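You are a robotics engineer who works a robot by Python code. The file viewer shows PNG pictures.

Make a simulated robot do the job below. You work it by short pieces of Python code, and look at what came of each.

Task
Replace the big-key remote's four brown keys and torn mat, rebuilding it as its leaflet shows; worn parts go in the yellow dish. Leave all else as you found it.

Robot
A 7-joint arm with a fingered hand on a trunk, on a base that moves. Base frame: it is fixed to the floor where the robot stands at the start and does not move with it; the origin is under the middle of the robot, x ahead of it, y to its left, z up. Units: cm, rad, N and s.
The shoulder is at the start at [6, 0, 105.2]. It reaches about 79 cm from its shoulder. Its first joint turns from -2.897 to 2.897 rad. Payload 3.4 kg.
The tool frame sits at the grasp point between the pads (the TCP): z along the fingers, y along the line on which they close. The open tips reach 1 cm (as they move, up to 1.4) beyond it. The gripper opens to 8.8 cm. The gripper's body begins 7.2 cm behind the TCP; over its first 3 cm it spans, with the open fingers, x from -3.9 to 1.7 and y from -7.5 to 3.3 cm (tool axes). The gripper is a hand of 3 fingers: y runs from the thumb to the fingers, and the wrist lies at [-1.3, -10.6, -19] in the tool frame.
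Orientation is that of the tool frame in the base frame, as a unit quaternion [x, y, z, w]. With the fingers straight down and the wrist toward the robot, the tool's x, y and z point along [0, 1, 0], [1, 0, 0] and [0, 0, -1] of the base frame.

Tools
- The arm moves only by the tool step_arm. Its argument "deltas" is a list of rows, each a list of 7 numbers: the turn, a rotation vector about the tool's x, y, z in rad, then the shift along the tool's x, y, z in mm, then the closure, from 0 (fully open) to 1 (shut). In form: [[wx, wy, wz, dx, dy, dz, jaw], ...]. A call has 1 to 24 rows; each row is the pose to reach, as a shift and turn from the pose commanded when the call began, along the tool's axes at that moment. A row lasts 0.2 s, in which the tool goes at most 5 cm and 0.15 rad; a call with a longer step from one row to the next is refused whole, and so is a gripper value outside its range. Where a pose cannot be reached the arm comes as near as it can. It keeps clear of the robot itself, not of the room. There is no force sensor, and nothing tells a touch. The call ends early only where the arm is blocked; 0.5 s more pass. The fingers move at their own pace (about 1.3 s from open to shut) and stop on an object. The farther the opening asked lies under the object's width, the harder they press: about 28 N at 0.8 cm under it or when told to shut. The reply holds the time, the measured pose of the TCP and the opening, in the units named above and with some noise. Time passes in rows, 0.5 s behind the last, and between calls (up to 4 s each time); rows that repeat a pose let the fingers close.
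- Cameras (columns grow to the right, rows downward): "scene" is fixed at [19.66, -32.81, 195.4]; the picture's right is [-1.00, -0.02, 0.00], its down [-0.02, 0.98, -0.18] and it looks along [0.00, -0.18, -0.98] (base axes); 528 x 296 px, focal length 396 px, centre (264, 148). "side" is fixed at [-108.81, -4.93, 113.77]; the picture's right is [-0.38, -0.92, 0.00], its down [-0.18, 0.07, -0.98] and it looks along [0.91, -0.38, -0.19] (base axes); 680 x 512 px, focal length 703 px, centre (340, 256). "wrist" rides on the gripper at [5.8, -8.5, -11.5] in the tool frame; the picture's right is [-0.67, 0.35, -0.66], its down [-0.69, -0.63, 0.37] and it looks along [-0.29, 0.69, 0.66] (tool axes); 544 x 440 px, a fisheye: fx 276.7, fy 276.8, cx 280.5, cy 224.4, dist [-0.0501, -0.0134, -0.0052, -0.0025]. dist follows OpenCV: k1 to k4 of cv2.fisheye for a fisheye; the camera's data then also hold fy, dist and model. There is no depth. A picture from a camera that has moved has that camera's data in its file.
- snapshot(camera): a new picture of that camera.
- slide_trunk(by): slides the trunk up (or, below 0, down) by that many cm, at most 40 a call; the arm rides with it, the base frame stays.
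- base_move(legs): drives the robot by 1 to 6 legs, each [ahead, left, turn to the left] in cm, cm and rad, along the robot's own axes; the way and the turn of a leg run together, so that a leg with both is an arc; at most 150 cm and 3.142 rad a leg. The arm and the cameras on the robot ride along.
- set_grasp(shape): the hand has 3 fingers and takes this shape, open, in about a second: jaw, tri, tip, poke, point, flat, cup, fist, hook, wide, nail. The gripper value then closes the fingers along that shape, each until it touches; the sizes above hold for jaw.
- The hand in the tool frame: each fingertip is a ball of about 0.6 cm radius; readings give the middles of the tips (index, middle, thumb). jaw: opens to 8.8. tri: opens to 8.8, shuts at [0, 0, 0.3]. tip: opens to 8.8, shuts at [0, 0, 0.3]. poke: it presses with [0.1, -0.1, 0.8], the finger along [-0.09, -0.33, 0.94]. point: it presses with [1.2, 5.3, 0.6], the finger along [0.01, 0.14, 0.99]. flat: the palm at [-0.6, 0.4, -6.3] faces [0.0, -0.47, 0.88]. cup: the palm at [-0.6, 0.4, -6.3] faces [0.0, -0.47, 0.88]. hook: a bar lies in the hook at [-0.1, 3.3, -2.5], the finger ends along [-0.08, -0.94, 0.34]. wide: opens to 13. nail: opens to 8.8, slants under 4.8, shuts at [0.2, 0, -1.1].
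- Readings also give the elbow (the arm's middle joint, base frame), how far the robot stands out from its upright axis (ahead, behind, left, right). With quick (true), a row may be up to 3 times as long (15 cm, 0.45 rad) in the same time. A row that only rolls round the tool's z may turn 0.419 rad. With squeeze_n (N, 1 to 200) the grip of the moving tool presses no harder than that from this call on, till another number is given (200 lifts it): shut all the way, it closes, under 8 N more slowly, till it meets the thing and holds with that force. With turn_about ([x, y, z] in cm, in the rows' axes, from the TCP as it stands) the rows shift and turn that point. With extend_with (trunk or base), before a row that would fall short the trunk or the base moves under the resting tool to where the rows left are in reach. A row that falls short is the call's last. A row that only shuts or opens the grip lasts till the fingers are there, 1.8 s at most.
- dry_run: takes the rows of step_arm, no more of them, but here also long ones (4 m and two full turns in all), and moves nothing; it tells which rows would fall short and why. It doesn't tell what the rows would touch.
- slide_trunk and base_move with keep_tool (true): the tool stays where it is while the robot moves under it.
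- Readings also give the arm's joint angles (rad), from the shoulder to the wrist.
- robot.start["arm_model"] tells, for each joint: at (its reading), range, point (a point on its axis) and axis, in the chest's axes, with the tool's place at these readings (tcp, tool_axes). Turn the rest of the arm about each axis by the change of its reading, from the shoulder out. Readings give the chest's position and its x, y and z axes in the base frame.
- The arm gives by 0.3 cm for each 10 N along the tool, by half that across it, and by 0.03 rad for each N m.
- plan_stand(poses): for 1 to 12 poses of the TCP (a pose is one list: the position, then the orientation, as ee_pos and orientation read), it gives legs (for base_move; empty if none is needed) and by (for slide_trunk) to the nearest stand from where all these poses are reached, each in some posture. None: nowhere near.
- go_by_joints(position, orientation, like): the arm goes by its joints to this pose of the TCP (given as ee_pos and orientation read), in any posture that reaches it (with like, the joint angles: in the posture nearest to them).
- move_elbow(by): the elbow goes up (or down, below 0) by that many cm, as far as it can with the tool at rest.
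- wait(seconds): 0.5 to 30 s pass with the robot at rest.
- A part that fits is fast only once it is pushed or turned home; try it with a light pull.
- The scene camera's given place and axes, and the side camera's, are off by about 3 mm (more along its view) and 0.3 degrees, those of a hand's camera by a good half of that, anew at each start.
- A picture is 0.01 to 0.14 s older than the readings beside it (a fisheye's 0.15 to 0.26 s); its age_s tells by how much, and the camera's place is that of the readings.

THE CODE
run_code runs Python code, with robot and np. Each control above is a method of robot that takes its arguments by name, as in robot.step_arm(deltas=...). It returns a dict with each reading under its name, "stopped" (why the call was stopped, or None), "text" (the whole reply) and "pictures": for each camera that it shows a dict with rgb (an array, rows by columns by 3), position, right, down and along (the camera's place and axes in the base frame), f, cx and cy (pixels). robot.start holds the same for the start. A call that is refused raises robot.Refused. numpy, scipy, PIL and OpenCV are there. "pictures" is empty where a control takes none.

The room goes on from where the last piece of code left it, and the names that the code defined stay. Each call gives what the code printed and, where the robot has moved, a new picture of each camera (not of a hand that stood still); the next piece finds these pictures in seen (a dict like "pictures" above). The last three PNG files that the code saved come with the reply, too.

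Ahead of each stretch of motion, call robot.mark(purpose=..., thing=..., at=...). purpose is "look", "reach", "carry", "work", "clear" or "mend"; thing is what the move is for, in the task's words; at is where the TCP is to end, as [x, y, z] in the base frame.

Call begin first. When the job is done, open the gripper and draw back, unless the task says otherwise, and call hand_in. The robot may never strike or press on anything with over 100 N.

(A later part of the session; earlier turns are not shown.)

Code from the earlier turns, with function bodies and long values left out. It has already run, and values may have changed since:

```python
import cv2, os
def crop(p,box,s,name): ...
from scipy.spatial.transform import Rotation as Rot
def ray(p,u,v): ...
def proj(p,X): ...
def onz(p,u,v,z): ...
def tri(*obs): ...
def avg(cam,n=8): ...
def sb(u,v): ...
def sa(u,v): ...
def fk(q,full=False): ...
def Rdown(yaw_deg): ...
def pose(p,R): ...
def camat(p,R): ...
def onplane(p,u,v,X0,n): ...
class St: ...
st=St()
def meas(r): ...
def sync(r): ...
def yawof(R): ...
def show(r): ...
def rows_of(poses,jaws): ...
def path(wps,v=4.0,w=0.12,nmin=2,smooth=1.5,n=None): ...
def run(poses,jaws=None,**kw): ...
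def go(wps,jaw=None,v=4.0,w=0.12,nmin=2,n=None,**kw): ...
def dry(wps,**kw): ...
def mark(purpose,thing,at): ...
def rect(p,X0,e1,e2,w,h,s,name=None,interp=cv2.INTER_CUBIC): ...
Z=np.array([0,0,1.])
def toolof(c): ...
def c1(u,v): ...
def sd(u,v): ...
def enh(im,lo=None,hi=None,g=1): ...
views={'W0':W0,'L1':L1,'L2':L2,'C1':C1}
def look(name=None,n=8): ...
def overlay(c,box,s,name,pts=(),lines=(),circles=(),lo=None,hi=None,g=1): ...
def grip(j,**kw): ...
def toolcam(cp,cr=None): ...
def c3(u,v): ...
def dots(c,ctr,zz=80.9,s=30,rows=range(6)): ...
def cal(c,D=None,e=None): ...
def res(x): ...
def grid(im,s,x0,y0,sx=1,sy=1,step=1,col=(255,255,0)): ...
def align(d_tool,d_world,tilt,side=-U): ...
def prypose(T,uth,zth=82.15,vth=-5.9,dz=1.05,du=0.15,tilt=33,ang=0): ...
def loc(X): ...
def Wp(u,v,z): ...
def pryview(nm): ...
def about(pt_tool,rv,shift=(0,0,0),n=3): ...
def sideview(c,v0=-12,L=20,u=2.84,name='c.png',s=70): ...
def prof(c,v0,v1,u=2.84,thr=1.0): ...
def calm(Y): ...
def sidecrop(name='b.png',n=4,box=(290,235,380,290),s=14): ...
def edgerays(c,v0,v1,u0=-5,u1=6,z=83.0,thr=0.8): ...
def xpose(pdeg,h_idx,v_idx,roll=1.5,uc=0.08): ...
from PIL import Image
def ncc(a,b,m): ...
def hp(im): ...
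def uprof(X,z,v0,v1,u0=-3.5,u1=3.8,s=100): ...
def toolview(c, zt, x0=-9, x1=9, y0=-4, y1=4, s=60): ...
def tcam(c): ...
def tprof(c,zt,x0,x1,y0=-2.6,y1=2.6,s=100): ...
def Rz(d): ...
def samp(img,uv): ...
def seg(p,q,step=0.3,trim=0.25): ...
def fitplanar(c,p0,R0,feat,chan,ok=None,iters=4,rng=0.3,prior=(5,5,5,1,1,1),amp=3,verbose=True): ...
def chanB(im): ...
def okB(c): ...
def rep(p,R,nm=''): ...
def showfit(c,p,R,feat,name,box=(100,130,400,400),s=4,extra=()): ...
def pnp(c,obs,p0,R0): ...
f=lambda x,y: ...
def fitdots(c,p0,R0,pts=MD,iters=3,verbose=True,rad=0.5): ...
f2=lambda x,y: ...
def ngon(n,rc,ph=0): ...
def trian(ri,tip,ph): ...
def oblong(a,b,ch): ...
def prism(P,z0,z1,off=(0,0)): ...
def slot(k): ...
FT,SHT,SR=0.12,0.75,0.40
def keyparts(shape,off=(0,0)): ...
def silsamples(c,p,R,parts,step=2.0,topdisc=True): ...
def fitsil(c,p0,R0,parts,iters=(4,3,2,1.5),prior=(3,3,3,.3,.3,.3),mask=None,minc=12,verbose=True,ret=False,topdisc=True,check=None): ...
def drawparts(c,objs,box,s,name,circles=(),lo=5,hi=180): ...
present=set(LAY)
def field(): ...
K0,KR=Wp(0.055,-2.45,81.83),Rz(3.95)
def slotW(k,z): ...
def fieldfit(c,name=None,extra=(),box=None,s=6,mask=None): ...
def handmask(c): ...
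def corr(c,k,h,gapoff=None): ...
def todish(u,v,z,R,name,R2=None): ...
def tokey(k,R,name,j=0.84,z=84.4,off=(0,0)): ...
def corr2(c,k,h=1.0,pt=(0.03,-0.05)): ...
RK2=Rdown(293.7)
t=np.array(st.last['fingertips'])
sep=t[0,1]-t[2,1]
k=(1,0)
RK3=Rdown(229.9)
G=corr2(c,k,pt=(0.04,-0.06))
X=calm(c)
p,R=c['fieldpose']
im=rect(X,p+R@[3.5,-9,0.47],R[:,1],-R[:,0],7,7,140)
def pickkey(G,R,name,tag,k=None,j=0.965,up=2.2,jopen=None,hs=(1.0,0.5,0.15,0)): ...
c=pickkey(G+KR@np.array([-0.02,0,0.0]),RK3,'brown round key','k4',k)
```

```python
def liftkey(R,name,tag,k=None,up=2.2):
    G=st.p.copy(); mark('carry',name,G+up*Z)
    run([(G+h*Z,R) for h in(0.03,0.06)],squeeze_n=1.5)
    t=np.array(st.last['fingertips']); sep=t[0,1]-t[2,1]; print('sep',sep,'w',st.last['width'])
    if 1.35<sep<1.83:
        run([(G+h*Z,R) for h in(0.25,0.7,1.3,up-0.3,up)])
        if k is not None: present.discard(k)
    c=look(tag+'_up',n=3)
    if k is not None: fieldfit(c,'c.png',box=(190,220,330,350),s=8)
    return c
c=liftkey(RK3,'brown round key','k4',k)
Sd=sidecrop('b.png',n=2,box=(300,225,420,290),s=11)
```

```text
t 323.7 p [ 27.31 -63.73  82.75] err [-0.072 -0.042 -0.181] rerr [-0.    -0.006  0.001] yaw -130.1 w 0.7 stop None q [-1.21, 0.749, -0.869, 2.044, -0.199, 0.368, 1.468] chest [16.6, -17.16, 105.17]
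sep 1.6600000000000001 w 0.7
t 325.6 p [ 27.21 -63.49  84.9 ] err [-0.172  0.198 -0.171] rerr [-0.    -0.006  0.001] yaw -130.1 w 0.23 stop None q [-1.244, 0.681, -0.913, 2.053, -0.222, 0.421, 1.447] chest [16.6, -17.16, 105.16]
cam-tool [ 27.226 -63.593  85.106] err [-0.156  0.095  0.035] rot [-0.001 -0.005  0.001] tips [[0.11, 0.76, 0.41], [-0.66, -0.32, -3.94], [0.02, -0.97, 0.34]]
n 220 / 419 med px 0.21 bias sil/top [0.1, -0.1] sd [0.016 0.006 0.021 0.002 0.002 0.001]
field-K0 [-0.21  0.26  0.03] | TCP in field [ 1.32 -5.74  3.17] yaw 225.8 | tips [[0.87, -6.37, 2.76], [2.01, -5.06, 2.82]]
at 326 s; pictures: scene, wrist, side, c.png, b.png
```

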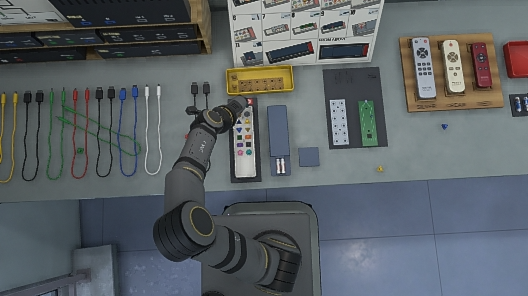

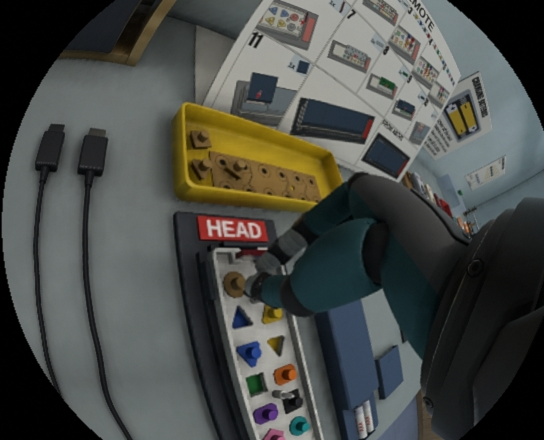

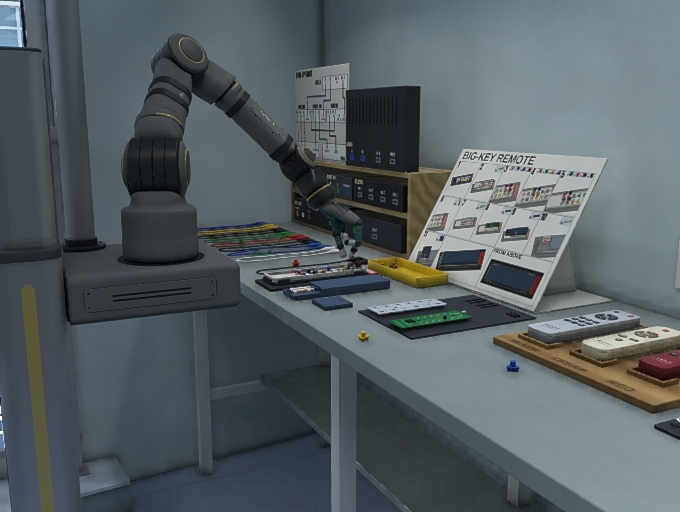

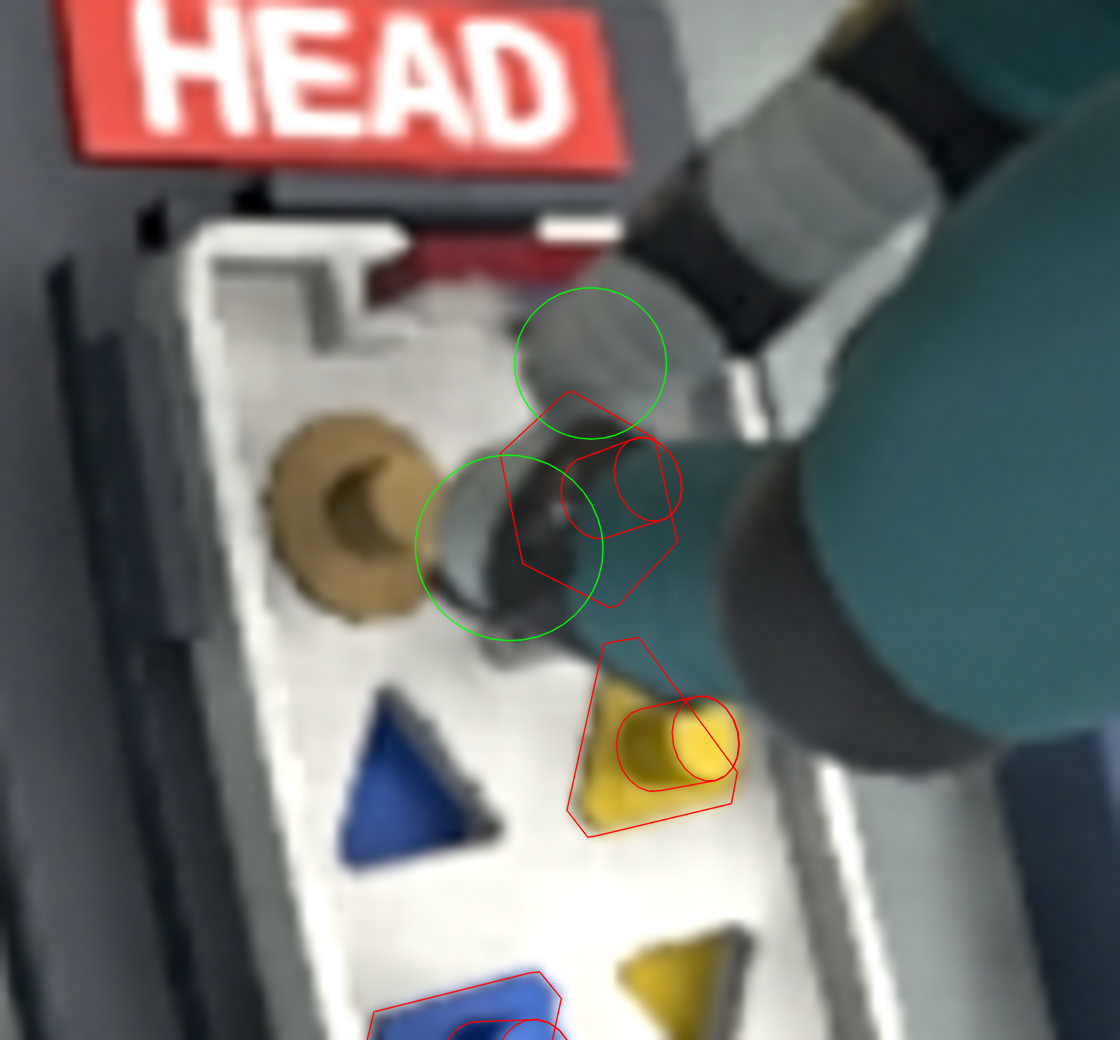

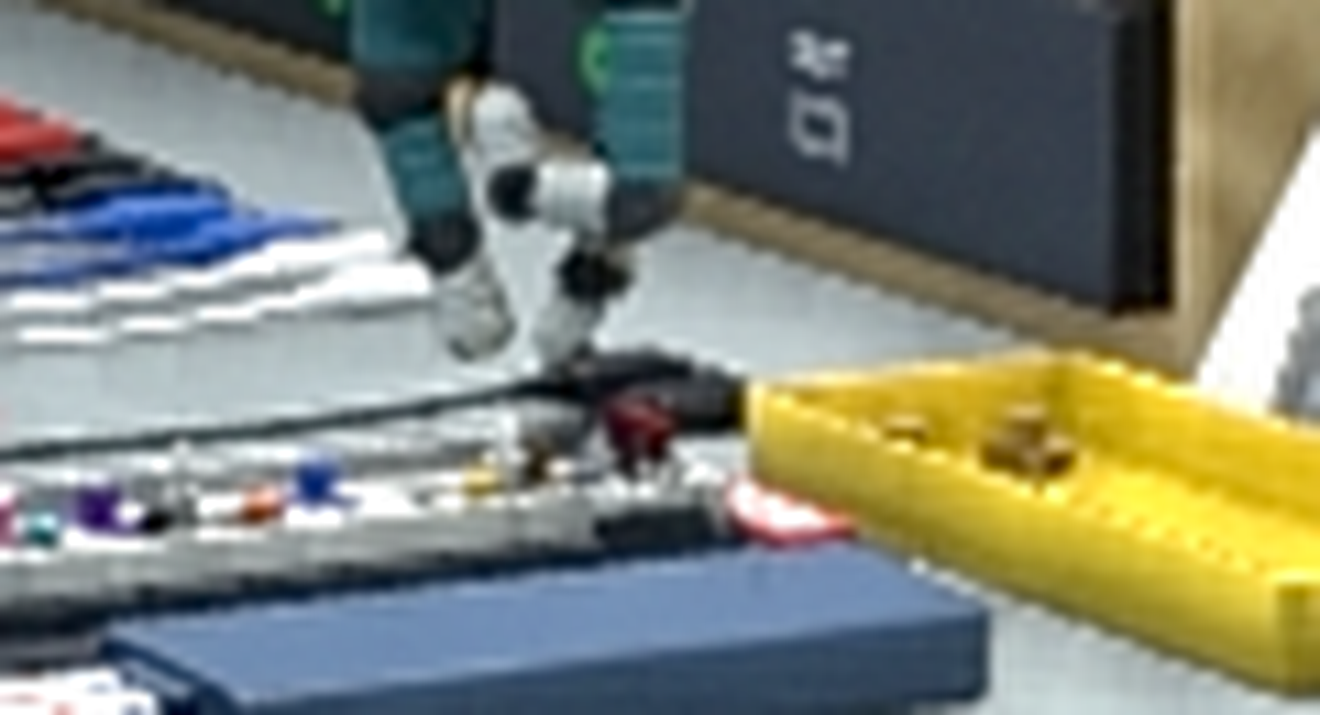

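```python
present.add(k)
G=views['k4_grip']['cmd'][0]+KR@np.array([0.02,-0.06,0.07])
def settle(R,n=3,wmax=0.5):
    for i in range(n):
        if st.last['width']<=wmax: return True
        P=st.p+(0.05*Z if i else 0); run([(P,R),(P,R)])
    return st.last['width']<=wmax
mark('mend','brown round key',G)
run([(G+h*Z,RK3) for h in(2.1,1.8,1.3,0.8,0.35,0.08,0)],0.885)
grip(0.97,squeeze_n=2)
ok=settle(RK3)
c=look('k4_grip2',n=1); fieldfit(c,'a.png',box=(200,230,330,340),s=8)
if ok and st.last['width']>0.2:
    G=st.p.copy(); mark('carry','brown round key',G+2.2*Z)
    run([(G+h*Z,RK3) for h in(0.1,0.3,0.7,1.3,1.9,2.2)]); present.discard(k)
    c=look('k4_up2',n=3); fieldfit(c,'c.png',box=(190,220,330,350),s=8)
Sd=sidecrop('b.png',n=2,box=(300,225,420,290),s=11)
```

```text
t 327.8 p [ 27.23 -63.59  82.79] err [-0.176  0.157 -0.151] rerr [-0.    -0.006  0.001] yaw -130.1 w 0.88 stop None q [-1.213, 0.747, -0.873, 2.044, -0.197, 0.372, 1.464] chest [16.6, -17.16, 105.17]
t 328.4 p [ 27.23 -63.83  82.76] err [-0.176 -0.083 -0.181] rerr [-0.    -0.006  0.001] yaw -130.1 w 0.45 stop None q [-1.21, 0.749, -0.871, 2.042, -0.195, 0.37, 1.463] chest [16.6, -17.16, 105.16]
cam-tool [ 27.167 -63.688  82.775] err [-0.24   0.059 -0.166] rot [-0.002 -0.006  0.   ] tips [[0.11, 0.71, 0.39], [-0.74, -0.28, -4.17], [-0.02, -0.78, 0.18]]
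n 246 / 502 med px 0.29 bias sil/top [0.09, -0.2] sd [0.01  0.004 0.011 0.002 0.002 0.001]
field-K0 [-0.13  0.08 -0.05] | TCP in field [ 1.22 -5.79  0.99] yaw 225.73 | tips [[0.8, -6.37, 0.6], [1.75, -5.22, 0.81]]
t 330.0 p [ 27.32 -63.72  85.03] err [-0.086  0.027 -0.111] rerr [-0.    -0.006 -0.002] yaw -130.0 w 0.49 stop None q [-1.241, 0.682, -0.911, 2.049, -0.216, 0.421, 1.442] chest [16.6, -17.16, 105.16]
cam-tool [ 27.162 -63.794  84.96 ] err [-0.245 -0.048 -0.181] rot [-0.002 -0.007 -0.   ] tips [[0.11, 0.71, 0.39], [-0.74, -0.28, -4.17], [0.09, -0.89, 0.26]]
n 221 / 420 med px 0.2 bias sil/top [0.09, -0.1] sd [0.016 0.006 0.02  0.002 0.002 0.001]
field-K0 [-0.14  0.05  0.1 ] | TCP in field [ 1.27 -5.75  3.09] yaw 225.86 | tips [[0.85, -6.34, 2.7], [1.96, -5.17, 2.83]]
at 330 s; pictures: scene, wrist, side, a.png, c.png, b.png
```

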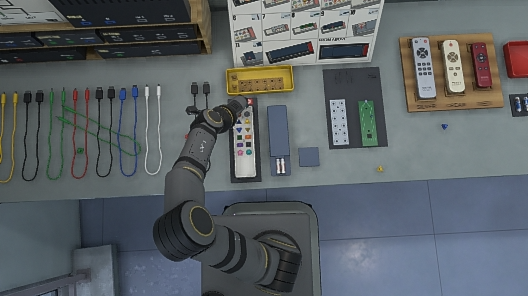

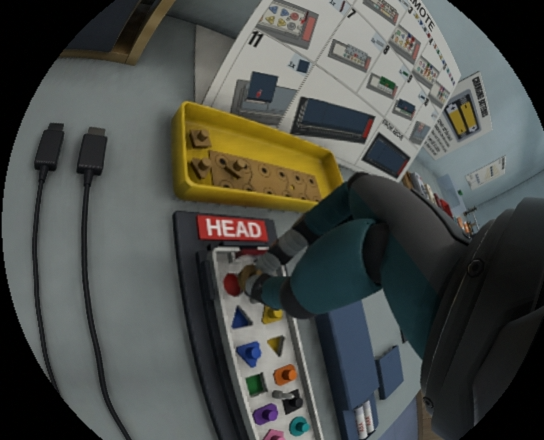

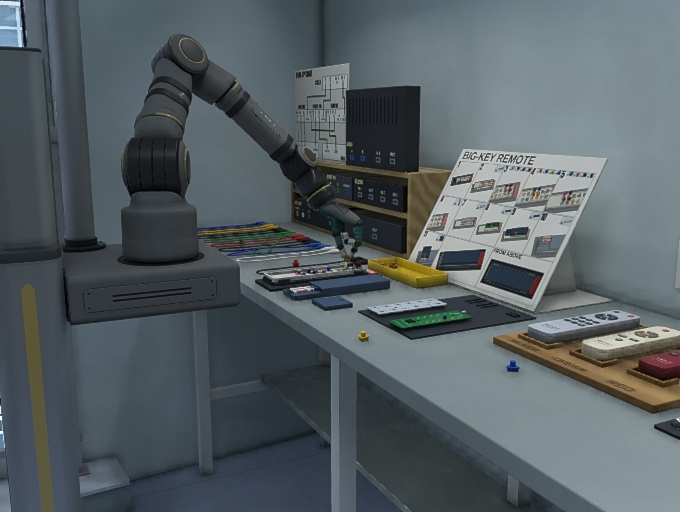

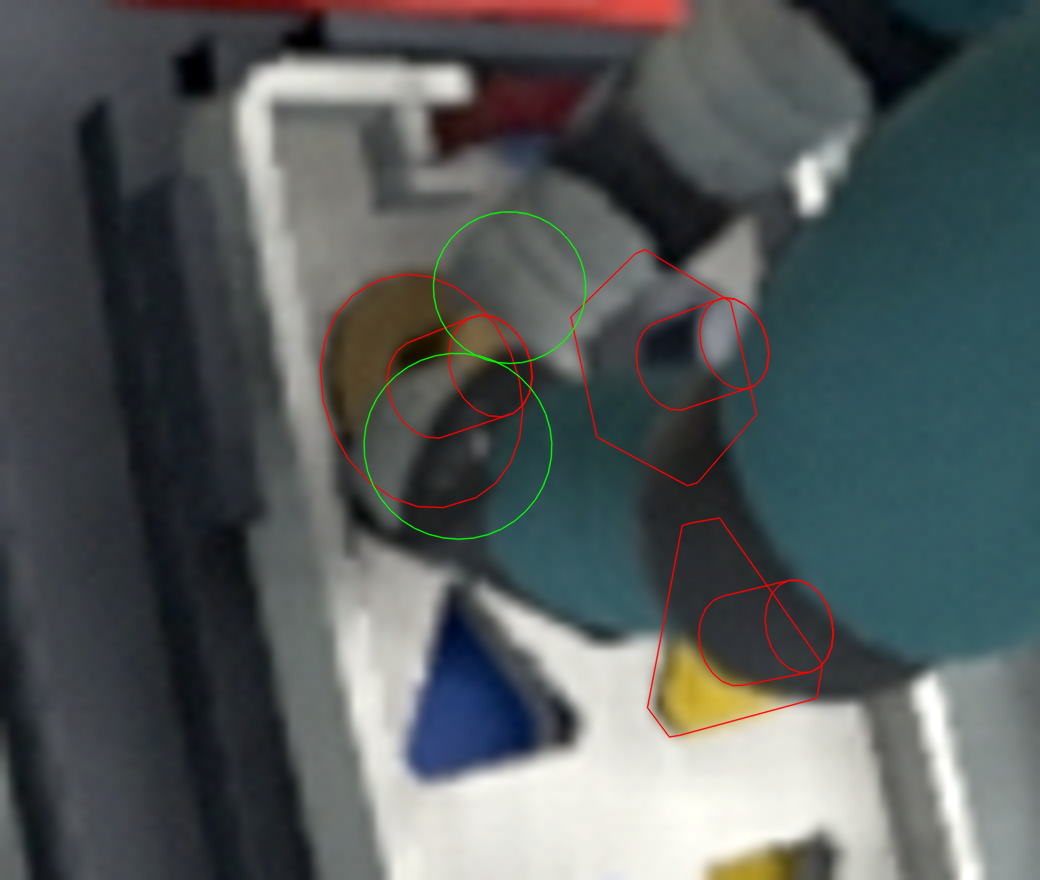

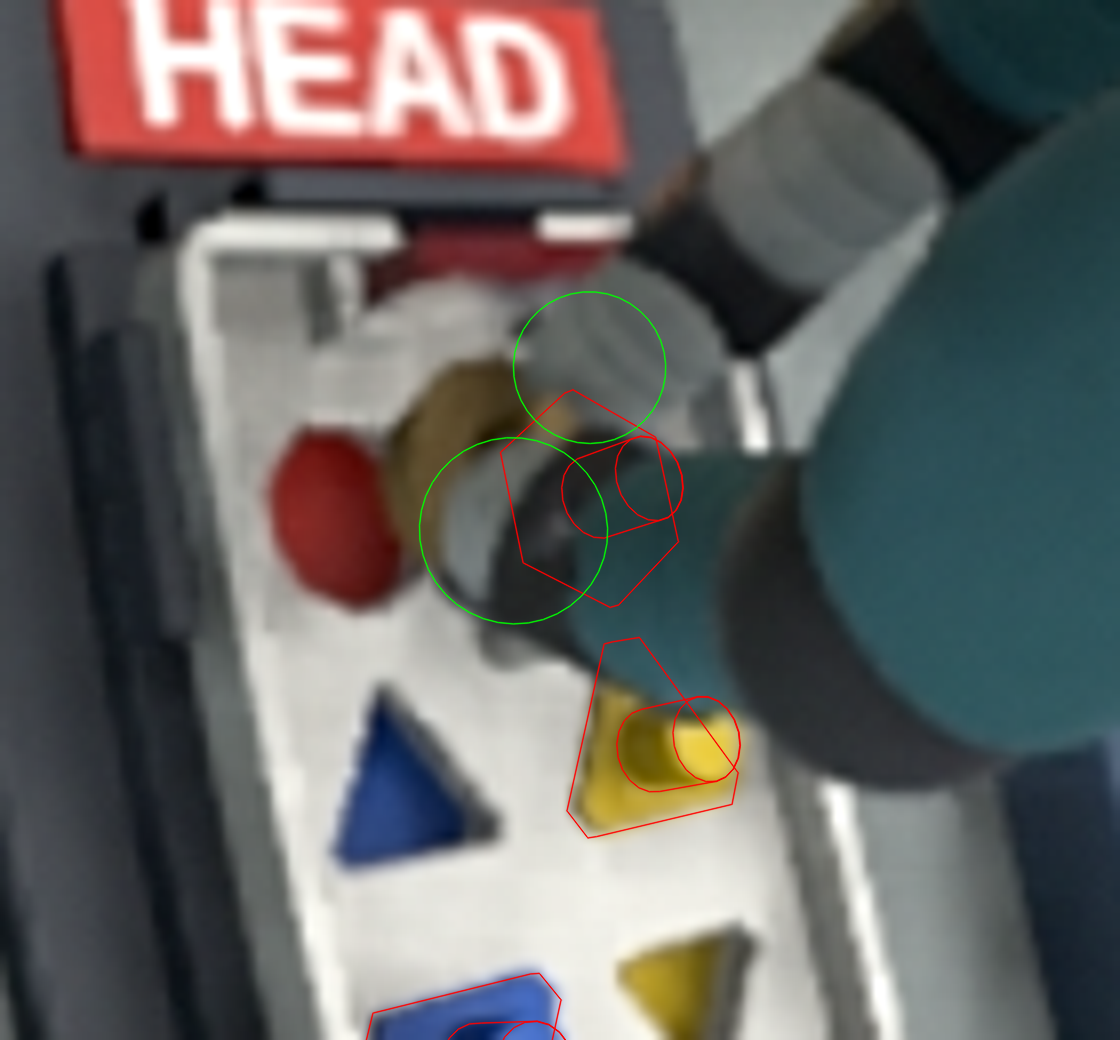

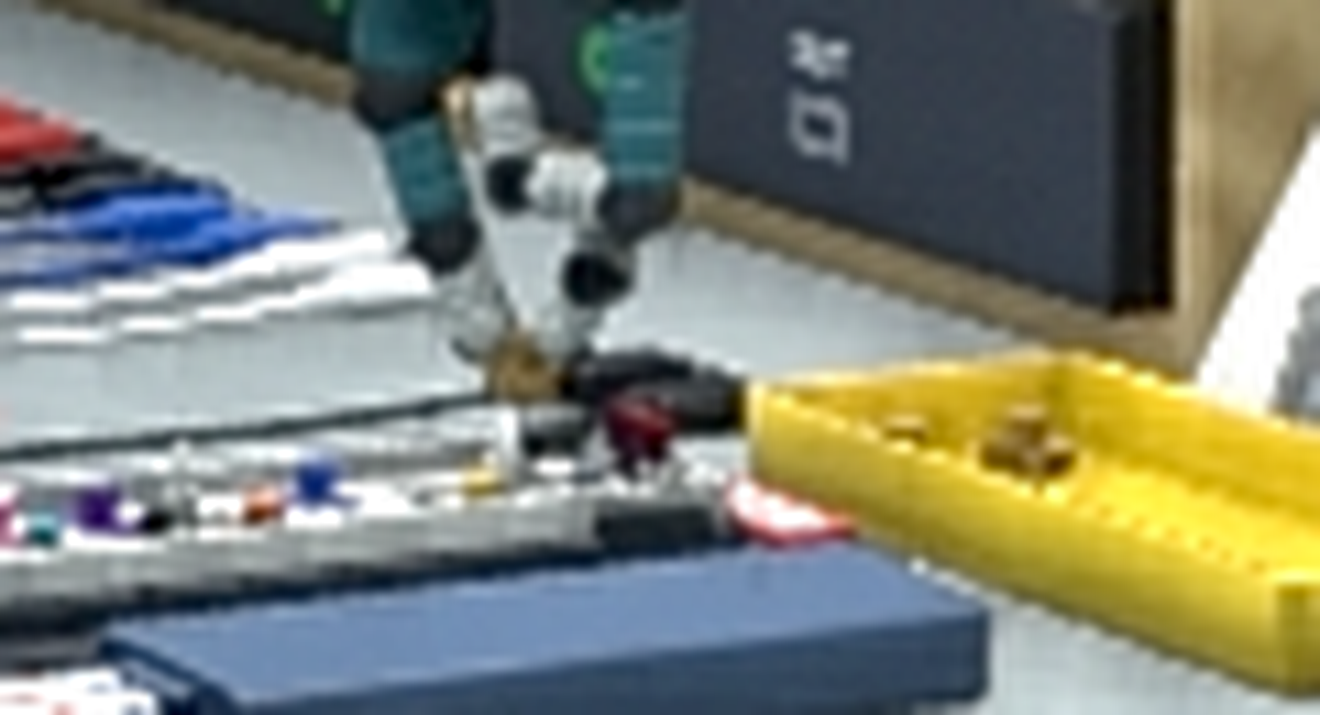

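```python
def blob(c,test,near=None,rad=40):
    im=c['rgbf']; m=test(im[...,0],im[...,1],im[...,2]).astype(np.uint8)
    n,lab,stt,cen=cv2.connectedComponentsWithStats(m)
    cand=[i for i in range(1,n) if stt[i,4]>8 and (near is None or np.linalg.norm(cen[i]-near)<rad)]
    i=max(cand,key=lambda i:stt[i,4]); return cen[i]
isred=lambda r,g,b:(r>1.8*g)&(r>1.8*b)&(r>40)
obs=[]
for nm in('k2_above','k2_grip2','k3_above','k3_grip','k3_up'):
    X=calm(views[nm]); uv=blob(X,isred,proj(X,np.array([42.3,-57.2,80.7]))); obs.append((X,*uv))
RED,e=tri(*obs); print(RED,e)
ims=[]
for X,u,v in obs[1:4]:
    ims.append(np.array(Image.fromarray(enh(X['rgbf'],5,160,0.8)).crop((int(u)-20,int(v)-20,int(u)+20,int(v)+20)).resize((440,440),Image.BICUBIC)))
Image.fromarray(np.hstack(ims)).save('a.png')
ims=[]
for nm in('k3_above','k3_grip','k4_up2'):
    X=calm(views[nm]); p,R=views[nm]['fieldpose']
    ims.append(grid(enh(rect(X,p+R@[2.6,-7,-0.13],R[:,1],-R[:,0],10,5.2,130),5,200,0.8),130,-7,2.6,1,-1,0.5))
Image.fromarray(np.vstack(ims[1:])).save('b.png')
ims=[]
for nm in('board_released','bfix2'):
    X=calm(views[nm])
    for t,g in((lambda r,g,b:(r>1.8*b)&(g>1.5*b)&(r>50),[-14.8,-48.5,80.7]),(lambda r,g,b:(b>1.8*r)&(b>1.4*g)&(b>35),[-34.2,-61.6,80.7])):
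        u,v=blob(X,t,proj(X,np.array(g))); print(nm,onz(X,u,v,80.75))
        ims.append(np.array(Image.fromarray(enh(X['rgbf'],5,160,0.8)).crop((int(u)-15,int(v)-15,int(u)+15,int(v)+15)).resize((360,360),Image.BICUBIC)))
Image.fromarray(np.hstack(ims)).save('c.png')
```

```text
[ 42.093 -56.966  80.74 ] [0.061 0.074 0.17  0.112 0.183]
board_released [-14.436 -48.086  80.75 ]
board_released [-34.015 -61.344  80.75 ]
bfix2 [-14.345 -48.369  80.75 ]
bfix2 [-34.112 -61.543  80.75 ]
at 330 s; pictures: a.png, b.png, c.png
```

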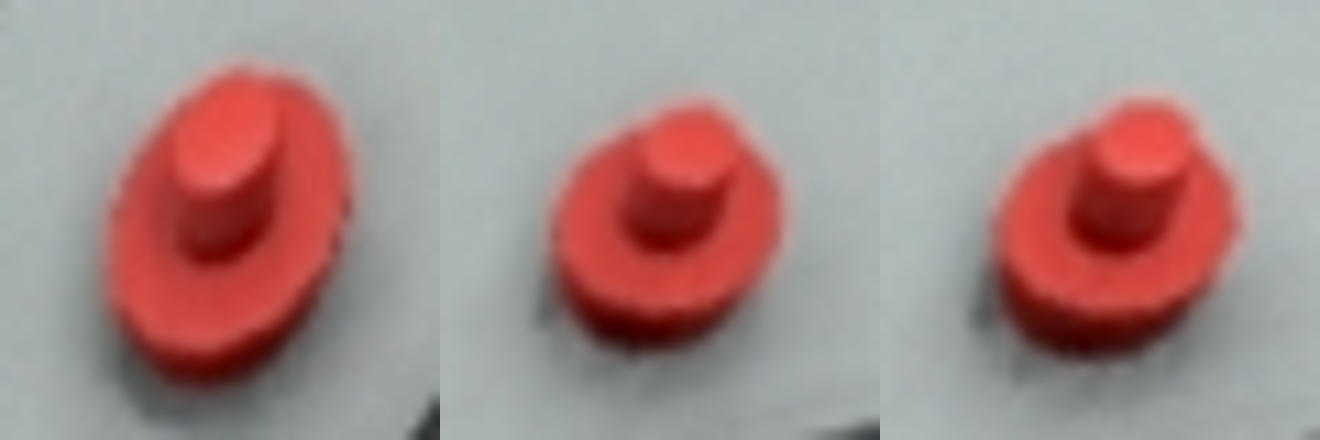

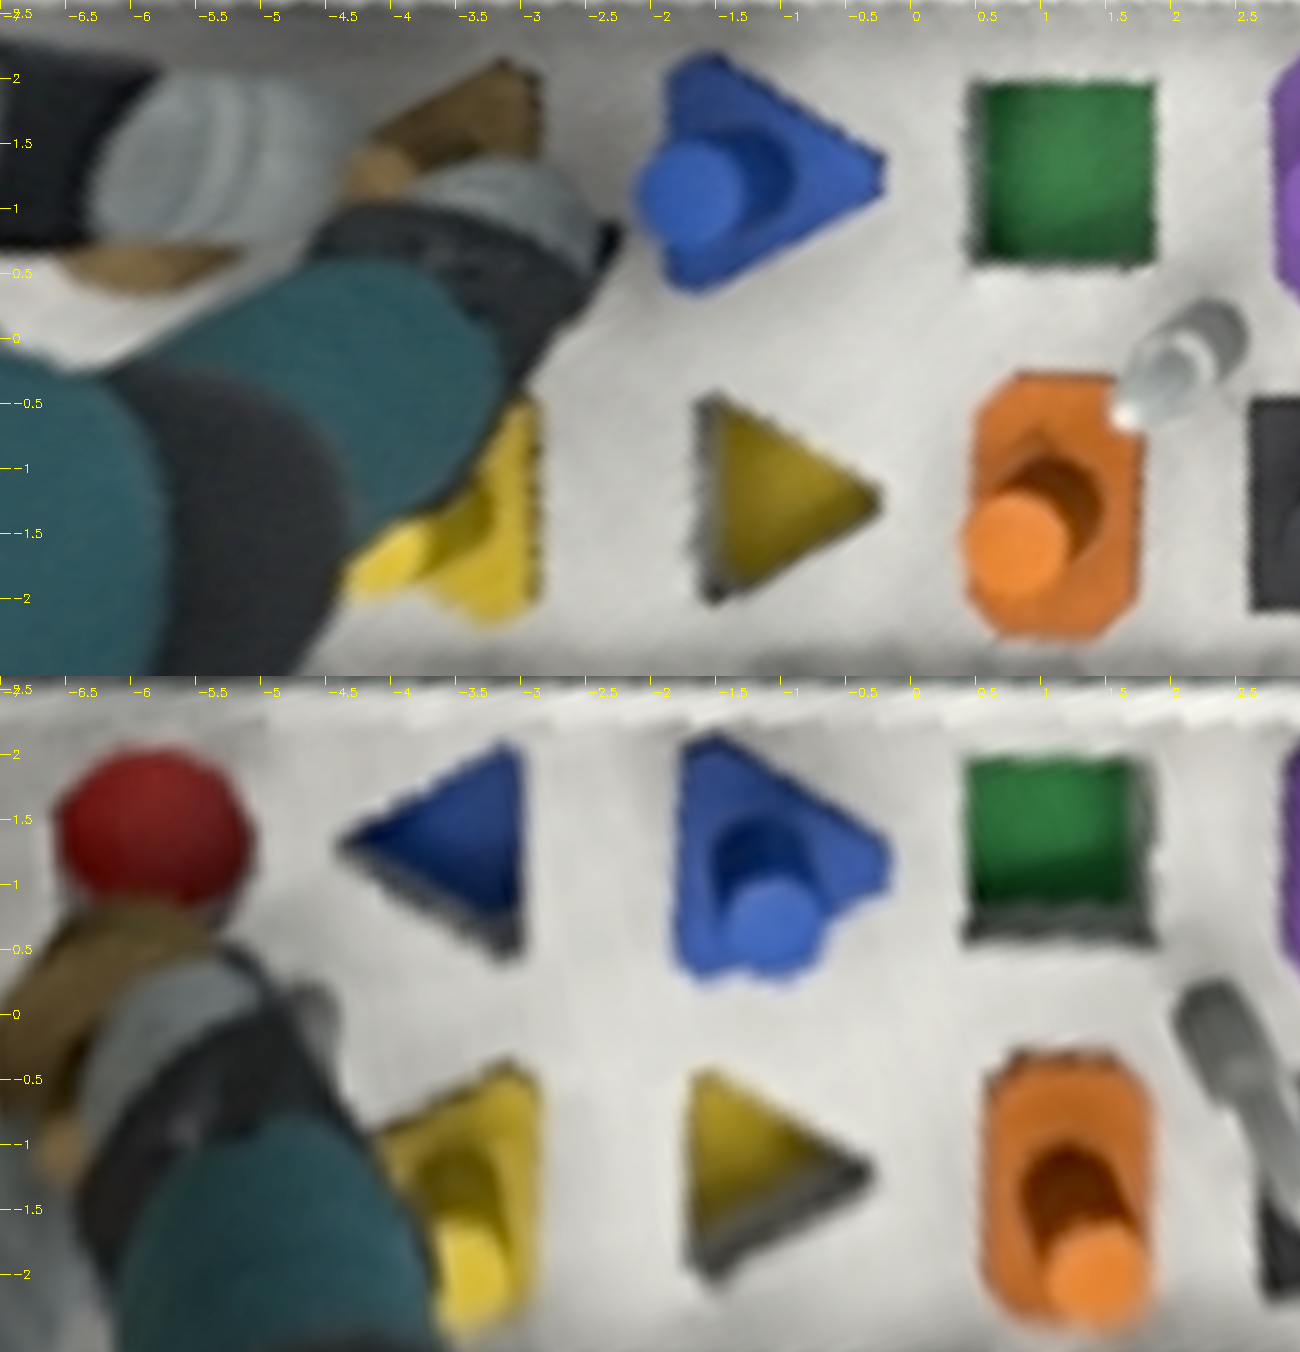

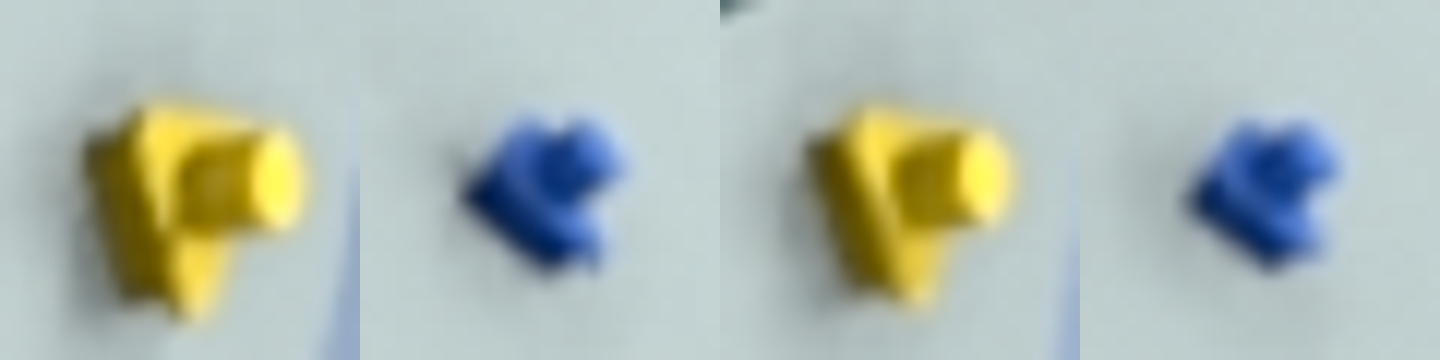

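```python
cd=todish(-3.6,-17.9,82.5,RK3,'brown round key',R2=Rdown(238))
P=np.array([RED[0]+0.12,RED[1],83.5]); l=loc(st.p)
mark('reach','new red round key',P-1.6*Z)
ps=path([(Wp(l[0]+0.3,l[1]+0.4,85.0),st.R),(Wp(6,-10.5,86.6),Rdown(234)),(P+np.array([-1.2,-1.0,1.8]),RK3),(P,RK3)],v=3.0,w=0.11)
run(ps,list(np.interp(np.arange(len(ps)),[0,2,3],[st.jaw,st.jaw,0.82])))
c=look('red_above',n=4); X=calm(c)
CH=0.55
CAP={'round':ngon(24,0.69),'sq':ngon(4,0.64*2**.5,45),'triH':trian(0.45,0.82,-90),'triT':trian(0.45,0.82,90)}
def newkey(shape): return keyparts(shape)+[('cap',prism(CAP[shape],-FT-CH,-FT))]
p,R=fitsil(X,np.array([RED[0],RED[1],80.75]),np.eye(3),newkey('round'),iters=(6,4,2.5,1.5),prior=(1,1,.01,.003,.003,.01),mask=handmask(c)); print(p)
drawparts(X,[(p,R,newkey('round'),(0,255,255))],(205,250,285,320),14,'a.png')
```

```text
t 332.1 p [ 23.07 -73.98  82.39] err [ 0.024 -0.178 -0.11 ] rerr [0.    0.    0.003] yaw -122.2 w 0.49 stop None q [-0.724, 0.833, -0.642, 1.717, -0.178, 0.302, 1.115] chest [16.59, -17.19, 105.17]
cam-tool [ 22.825 -73.836  82.303] err [-0.222 -0.034 -0.197] rot [0.001 0.001 0.003] tips [[0.11, 0.71, 0.39], [-0.74, -0.28, -4.17], [-0.01, -0.84, 0.23]]
w 0.49
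t 333.5 p [ 23.08 -73.98  82.39] err [ 0.034 -0.178 -0.11 ] rerr [0.    0.    0.003] yaw -122.2 w 1.83 stop None q [-0.724, 0.833, -0.644, 1.717, -0.178, 0.302, 1.115] chest [16.59, -17.19, 105.16]
t 336.4 p [ 42.08 -56.86  83.31] err [-0.133  0.106 -0.19 ] rerr [-0.003  0.003 -0.004] yaw -129.9 w 1.74 stop None q [-1.518, 0.799, -0.794, 1.859, -0.171, 0.703, 1.761] chest [16.63, -17.14, 105.21]
cam-tool [ 42.012 -56.81   83.205] err [-0.201  0.157 -0.295] rot [-0.003  0.003 -0.002] tips [[0.02, 1.35, 0.32], [-0.7, -0.32, -3.9], [0.01, -1.57, 0.19]]
n 20 / 40 med px 0.16 bias sil/top [0.03, -0.41] sd [0.01  0.008 0.01  0.003 0.003 0.01 ]
[ 42.319 -56.903  80.75 ]
at 336 s; pictures: scene, wrist, side, a.png
```

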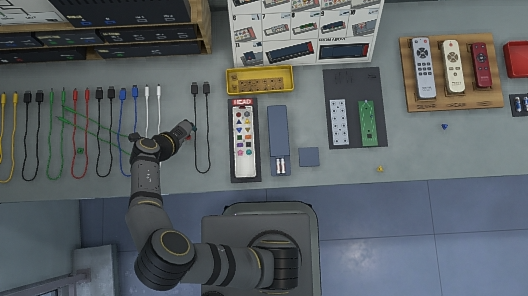

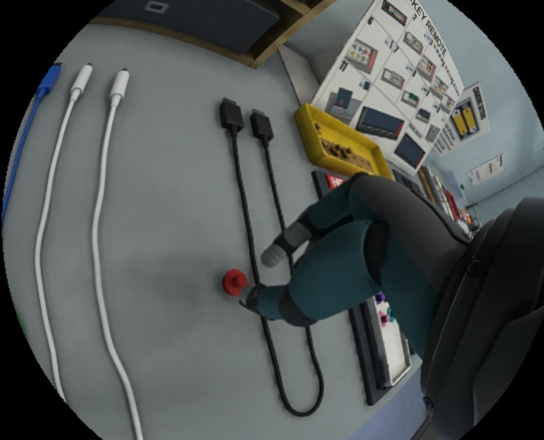

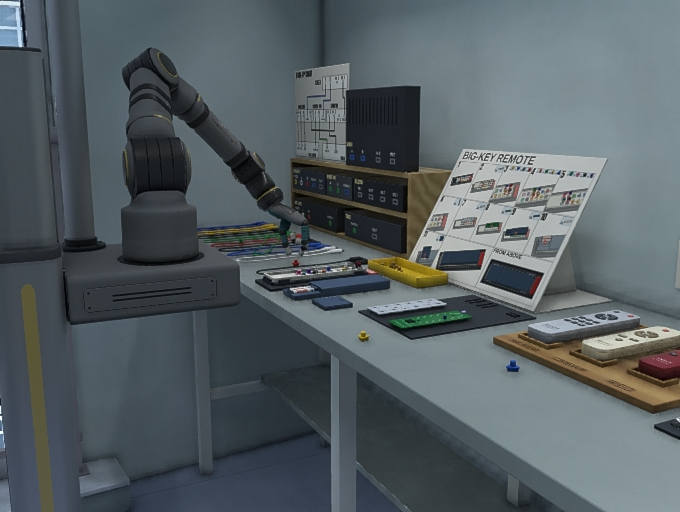

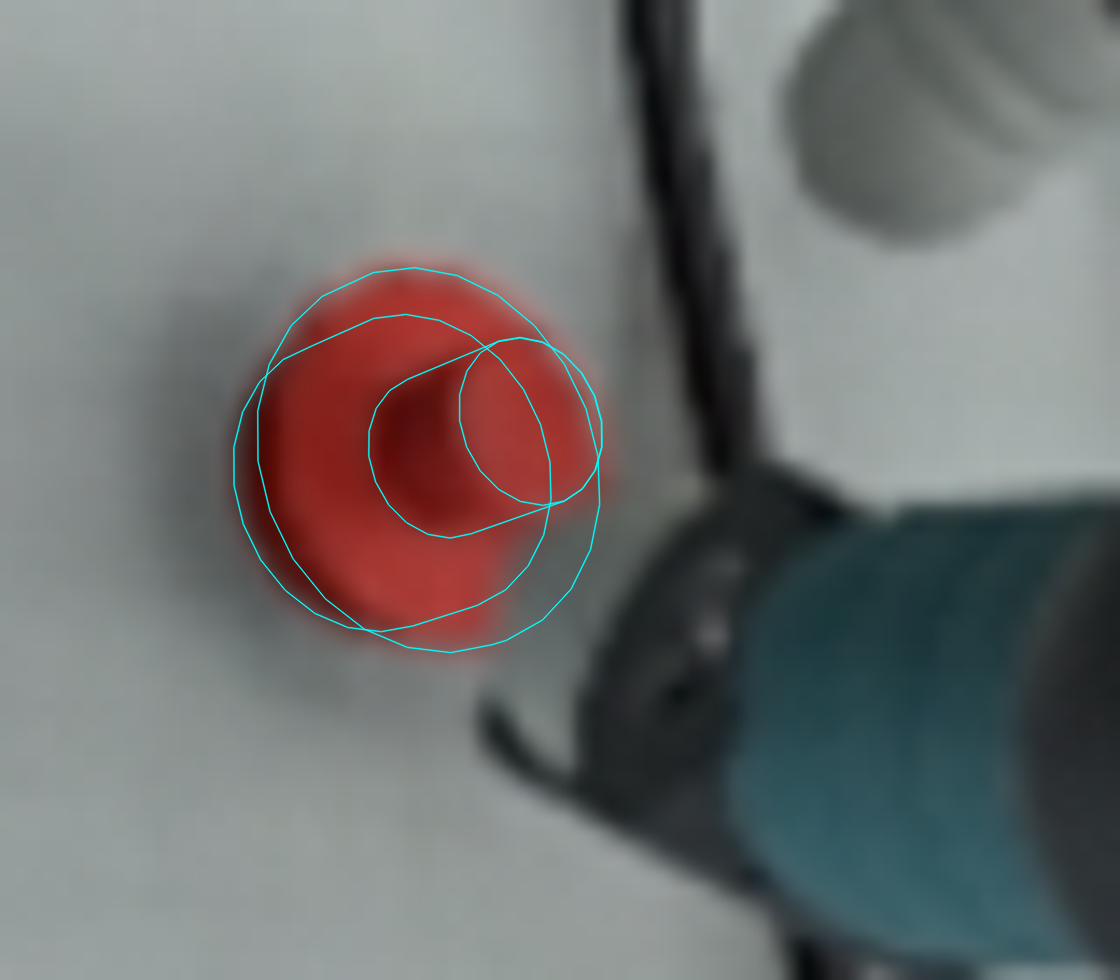

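```python
def fieldcam(c):
    X=dict(calm(c)); p,R=c['fieldpose']; M=KR@R.T
    X['position']=K0+M@(X['position']-p)
    for a in('right','down','along'): X[a]=M@X[a]
    return X
for CH in(0.45,0.55,0.65):
    L=[]
    for nm in('k2_above','k2_grip2','k3_above','k3_grip','k3_up','red_above'):
        Y=fieldcam(views[nm]) if nm!='red_above' else calm(views[nm])
        uv=blob(Y,isred,proj(Y,np.array([42.3,-57.2,80.7])))
        p,R,e,n=fitsil(Y,onz(Y,*uv,80.75),np.eye(3),newkey('round'),iters=(4,2.5,1.5),prior=(1,1,.01,.002,.002,.01),mask=handmask(views[nm]),ret=True,verbose=False)
        L.append((Y,*proj(Y,p))); print(CH,nm,p.round(2),round(e,2))
    print(tri(*L[:-1]),tri(*L))
CH=0.55
```

```text
0.45 k2_above [ 42.36 -57.05  80.75] 1.0
0.45 k2_grip2 [ 42.29 -57.08  80.75] 1.28
0.45 k3_above [ 42.19 -57.12  80.75] 0.47
0.45 k3_grip [ 42.37 -57.14  80.75] 0.65
0.45 k3_up [ 42.22 -57.18  80.75] 0.55
0.45 red_above [ 42.34 -56.89  80.75] 1.03
(array([ 42.446, -57.205,  80.533]), array([0.062, 0.029, 0.05 , 0.098, 0.072])) (array([ 42.295, -57.082,  80.733]), array([0.077, 0.011, 0.086, 0.079, 0.123, 0.181]))
0.55 k2_above [ 42.36 -57.05  80.75] 0.97
0.55 k2_grip2 [ 42.32 -57.1   80.75] 0.96
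0.55 k3_above [ 42.23 -57.13  80.75] 0.91
0.55 k3_grip [ 42.42 -57.16  80.75] 0.84
0.55 k3_up [ 42.25 -57.2   80.75] 0.8
0.55 red_above [ 42.32 -56.9   80.75] 0.75
(array([ 42.427, -57.193,  80.593]), array([0.073, 0.023, 0.049, 0.101, 0.077])) (array([ 42.296, -57.082,  80.767]), array([0.071, 0.013, 0.084, 0.088, 0.126, 0.181]))
0.65 k2_above [ 42.39 -57.07  80.75] 1.16
0.65 k2_grip2 [ 42.35 -57.13  80.75] 1.38
0.65 k3_above [ 42.24 -57.13  80.75] 1.51
0.65 k3_grip [ 42.43 -57.17  80.75] 1.78
0.65 k3_up [ 42.27 -57.21  80.75] 1.71
0.65 red_above [ 42.27 -56.92  80.75] 1.5
(array([ 42.455, -57.209,  80.584]), array([0.064, 0.015, 0.056, 0.098, 0.073])) (array([ 42.287, -57.078,  80.807]), array([0.08 , 0.028, 0.087, 0.077, 0.124, 0.17 ]))
at 336 s; pictures: none, as the robot has not moved
```

```python
CH=0.5; ZB=80.72
def fitkey(c,p0,R0,shape,yawp=0.3,zp=.01,tilt=.003,iters=(6,4,2.5,1.5),name='a.png',mask=None,box=(205,240,295,320)):
    X=calm(c); tp,tR=X['tool']
    p,R=fitsil(X,p0,R0,newkey(shape),iters=iters,prior=(1,1,zp,tilt,tilt,yawp),mask=handmask(c) if mask is None else mask)
    c['key']=((p-tp)@tR,tR.T@R); e=Rot.from_matrix(R).as_euler('ZXY',degrees=True)
    print('key',p.round(2),'yaw',e.round(1),'in tool',c['key'][0].round(2))
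    if name: drawparts(X,[(p,R,newkey(shape),(0,255,255))],box,12,name,circles=[(tp+tR@c['tips'][0],0.53),(tp+tR@c['tips'][2],0.62)])
    return p,R
c=views['red_above']; p,R=fitkey(c,np.array([42.32,-56.9,ZB]),np.eye(3),'round',yawp=0.01,name=None)
def gripfor(c,h=0.98,pt=(0.05,-0.07)):
    d=c['key'][0]-np.array([pt[0],pt[1],h]); return c['cmd'][0]+c['cmd'][1]@d
G=gripfor(c); print(G)
mark('reach','new red round key',G)
run([(G+h*Z,RK3) for h in(1.15,0.55,0.15,0)],0.85)
c=look('red_down',n=3); p,R=fitkey(c,p,R,'round',yawp=0.01)
```

```text
n 18 / 38 med px 0.17 bias sil/top [-0.07, -0.07] sd [0.01  0.009 0.01  0.003 0.003 0.01 ]
key [ 42.32 -56.9   80.72] yaw [-0. -0. -0.] in tool [ 0.24 -0.13  2.54]
[ 42.4   -57.045  81.943]
t 337.7 p [ 42.27 -57.1   81.79] err [-0.13  -0.055 -0.153] rerr [-0.003  0.003 -0.004] yaw -129.9 w 1.55 stop None q [-1.496, 0.845, -0.771, 1.838, -0.155, 0.682, 1.77] chest [16.63, -17.14, 105.21]
cam-tool [ 42.341 -56.986  81.798] err [-0.059  0.059 -0.145] rot [-0.002  0.002 -0.004] tips [[0.02, 1.27, 0.27], [-0.7, -0.32, -3.9], [-0.01, -1.31, 0.21]]
n 20 / 44 med px 0.25 bias sil/top [-0.06, 0.2] sd [0.011 0.009 0.01  0.003 0.003 0.01 ]
key [ 42.24 -56.99  80.72] yaw [ 0.  -0.1 -0. ] in tool [-0.09 -0.    1.07]
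at 338 s; pictures: scene, wrist, side, a.png
```

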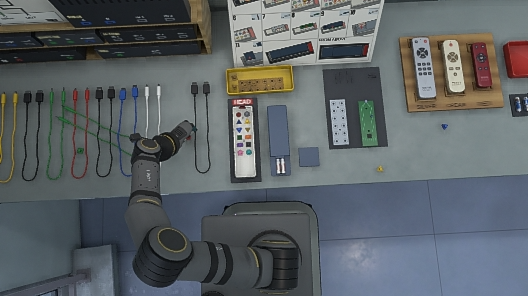

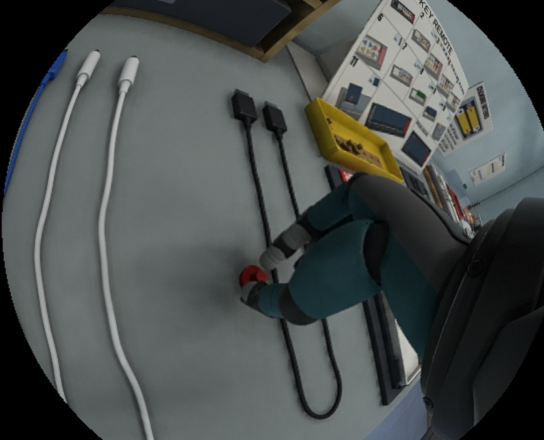

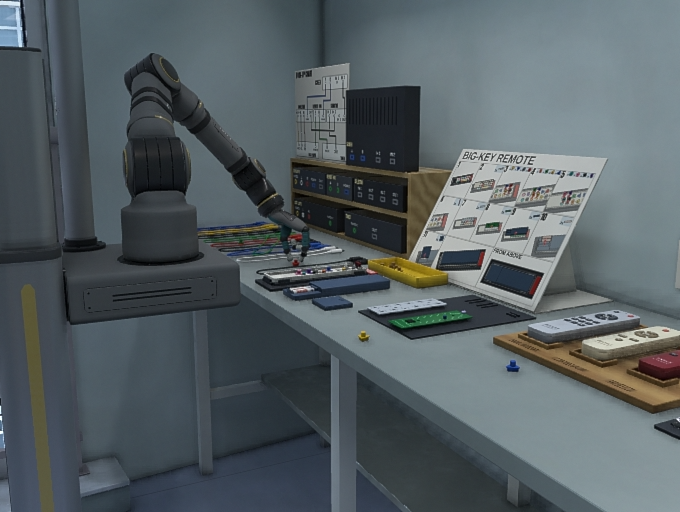

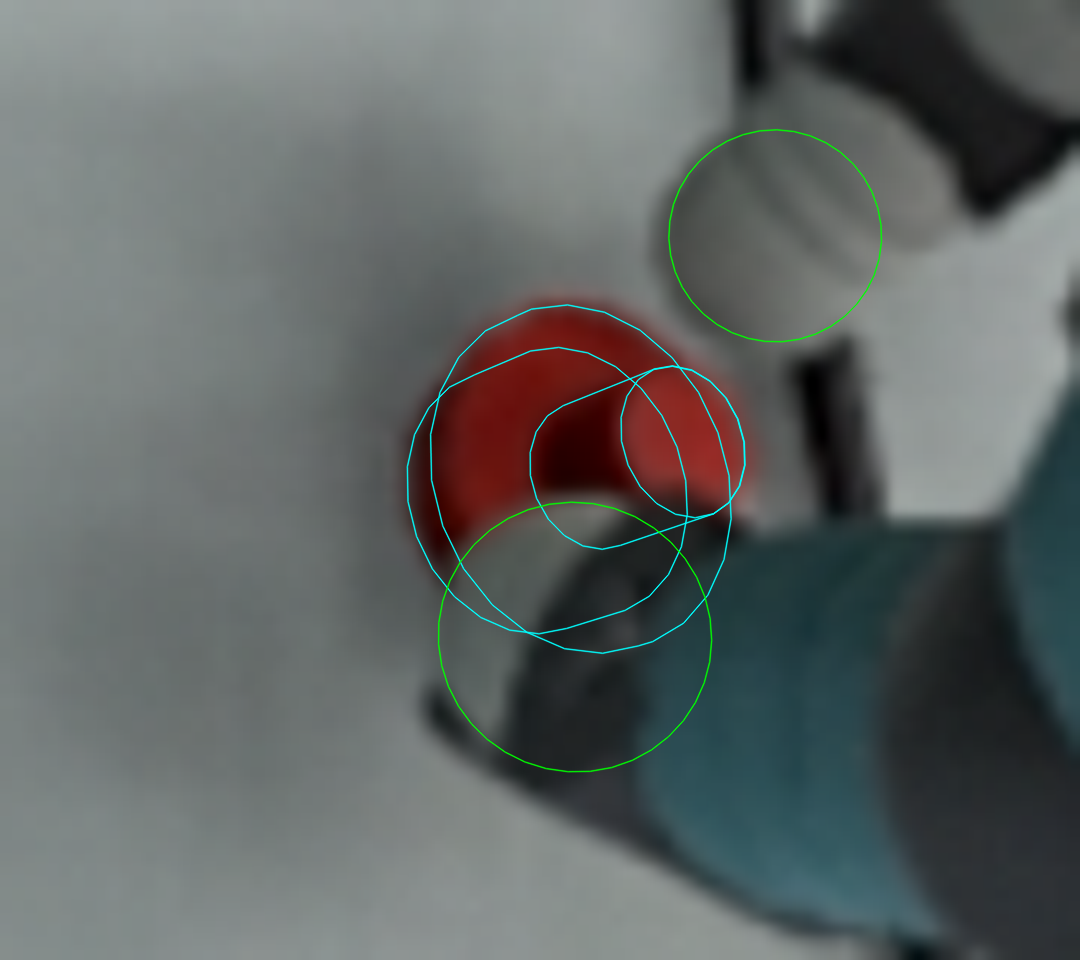

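```python
grip(0.97,squeeze_n=2); ok=settle(RK3)
c=look('red_grip',n=3); p,R=fitkey(c,p,R,'round',yawp=0.01)
if ok and st.last['width']>0.2:
    k=(1,0); G=st.p.copy(); H=views['k4_grip2']['cmd'][0]+1.35*Z
    mark('carry','new red round key',H-1.35*Z)
    go([(G+1.5*Z,RK3),(G+np.array([-2.0,-0.9,3.6]),RK3),(H+np.array([2.0,0.9,1.5]),RK3),(H+0.6*Z,RK3),(H,RK3)],v=2.0)
    c=look('red_over',n=4); fieldfit(c,'c.png',box=(190,220,330,350),s=8)
    X=calm(c); tp,tR=X['tool']; kt,kR=views['red_grip']['key']
    p,R=fitkey(c,tp+tR@kt,tR@kR,'round',yawp=0.01,iters=(2,1.5),name='b.png')
```

```text
t 338.7 p [ 42.26 -57.06  81.75] err [-0.14  -0.015 -0.193] rerr [-0.003  0.003 -0.004] yaw -129.9 w 0.94 stop None q [-1.497, 0.845, -0.771, 1.84, -0.155, 0.682, 1.77] chest [16.63, -17.14, 105.2]
t 339.2 p [ 42.26 -57.06  81.76] err [-0.14  -0.015 -0.183] rerr [-0.003  0.003 -0.004] yaw -129.9 w 0.77 stop None q [-1.497, 0.845, -0.771, 1.84, -0.155, 0.682, 1.77] chest [16.63, -17.14, 105.21]
t 339.7 p [ 42.26 -57.06  81.76] err [-0.14  -0.015 -0.233] rerr [-0.003  0.003 -0.004] yaw -129.9 w 0.77 stop None q [-1.497, 0.845, -0.771, 1.84, -0.155, 0.682, 1.77] chest [16.63, -17.14, 105.21]
t 340.2 p [ 42.17 -57.02  81.86] err [-0.23   0.025 -0.183] rerr [-0.003  0.003 -0.004] yaw -129.9 w 0.77 stop None q [-1.499, 0.841, -0.771, 1.841, -0.157, 0.682, 1.772] chest [16.63, -17.14, 105.2]
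cam-tool [ 42.17  -56.993  81.797] err [-0.23   0.052 -0.246] rot [-0.004  0.001 -0.003] tips [[0.08, 0.9, 0.32], [-0.73, -0.28, -4.27], [0.05, -0.93, 0.21]]
n 9 / 44 med px 0.1 bias sil/top [0.05, -0.09] sd [0.014 0.01  0.01  0.003 0.003 0.01 ]
key [ 42.1  -56.98  80.72] yaw [-0.  -0.1 -0. ] in tool [-0.07  0.02  1.11]
at 340 s; pictures: scene, wrist, side, a.png
```

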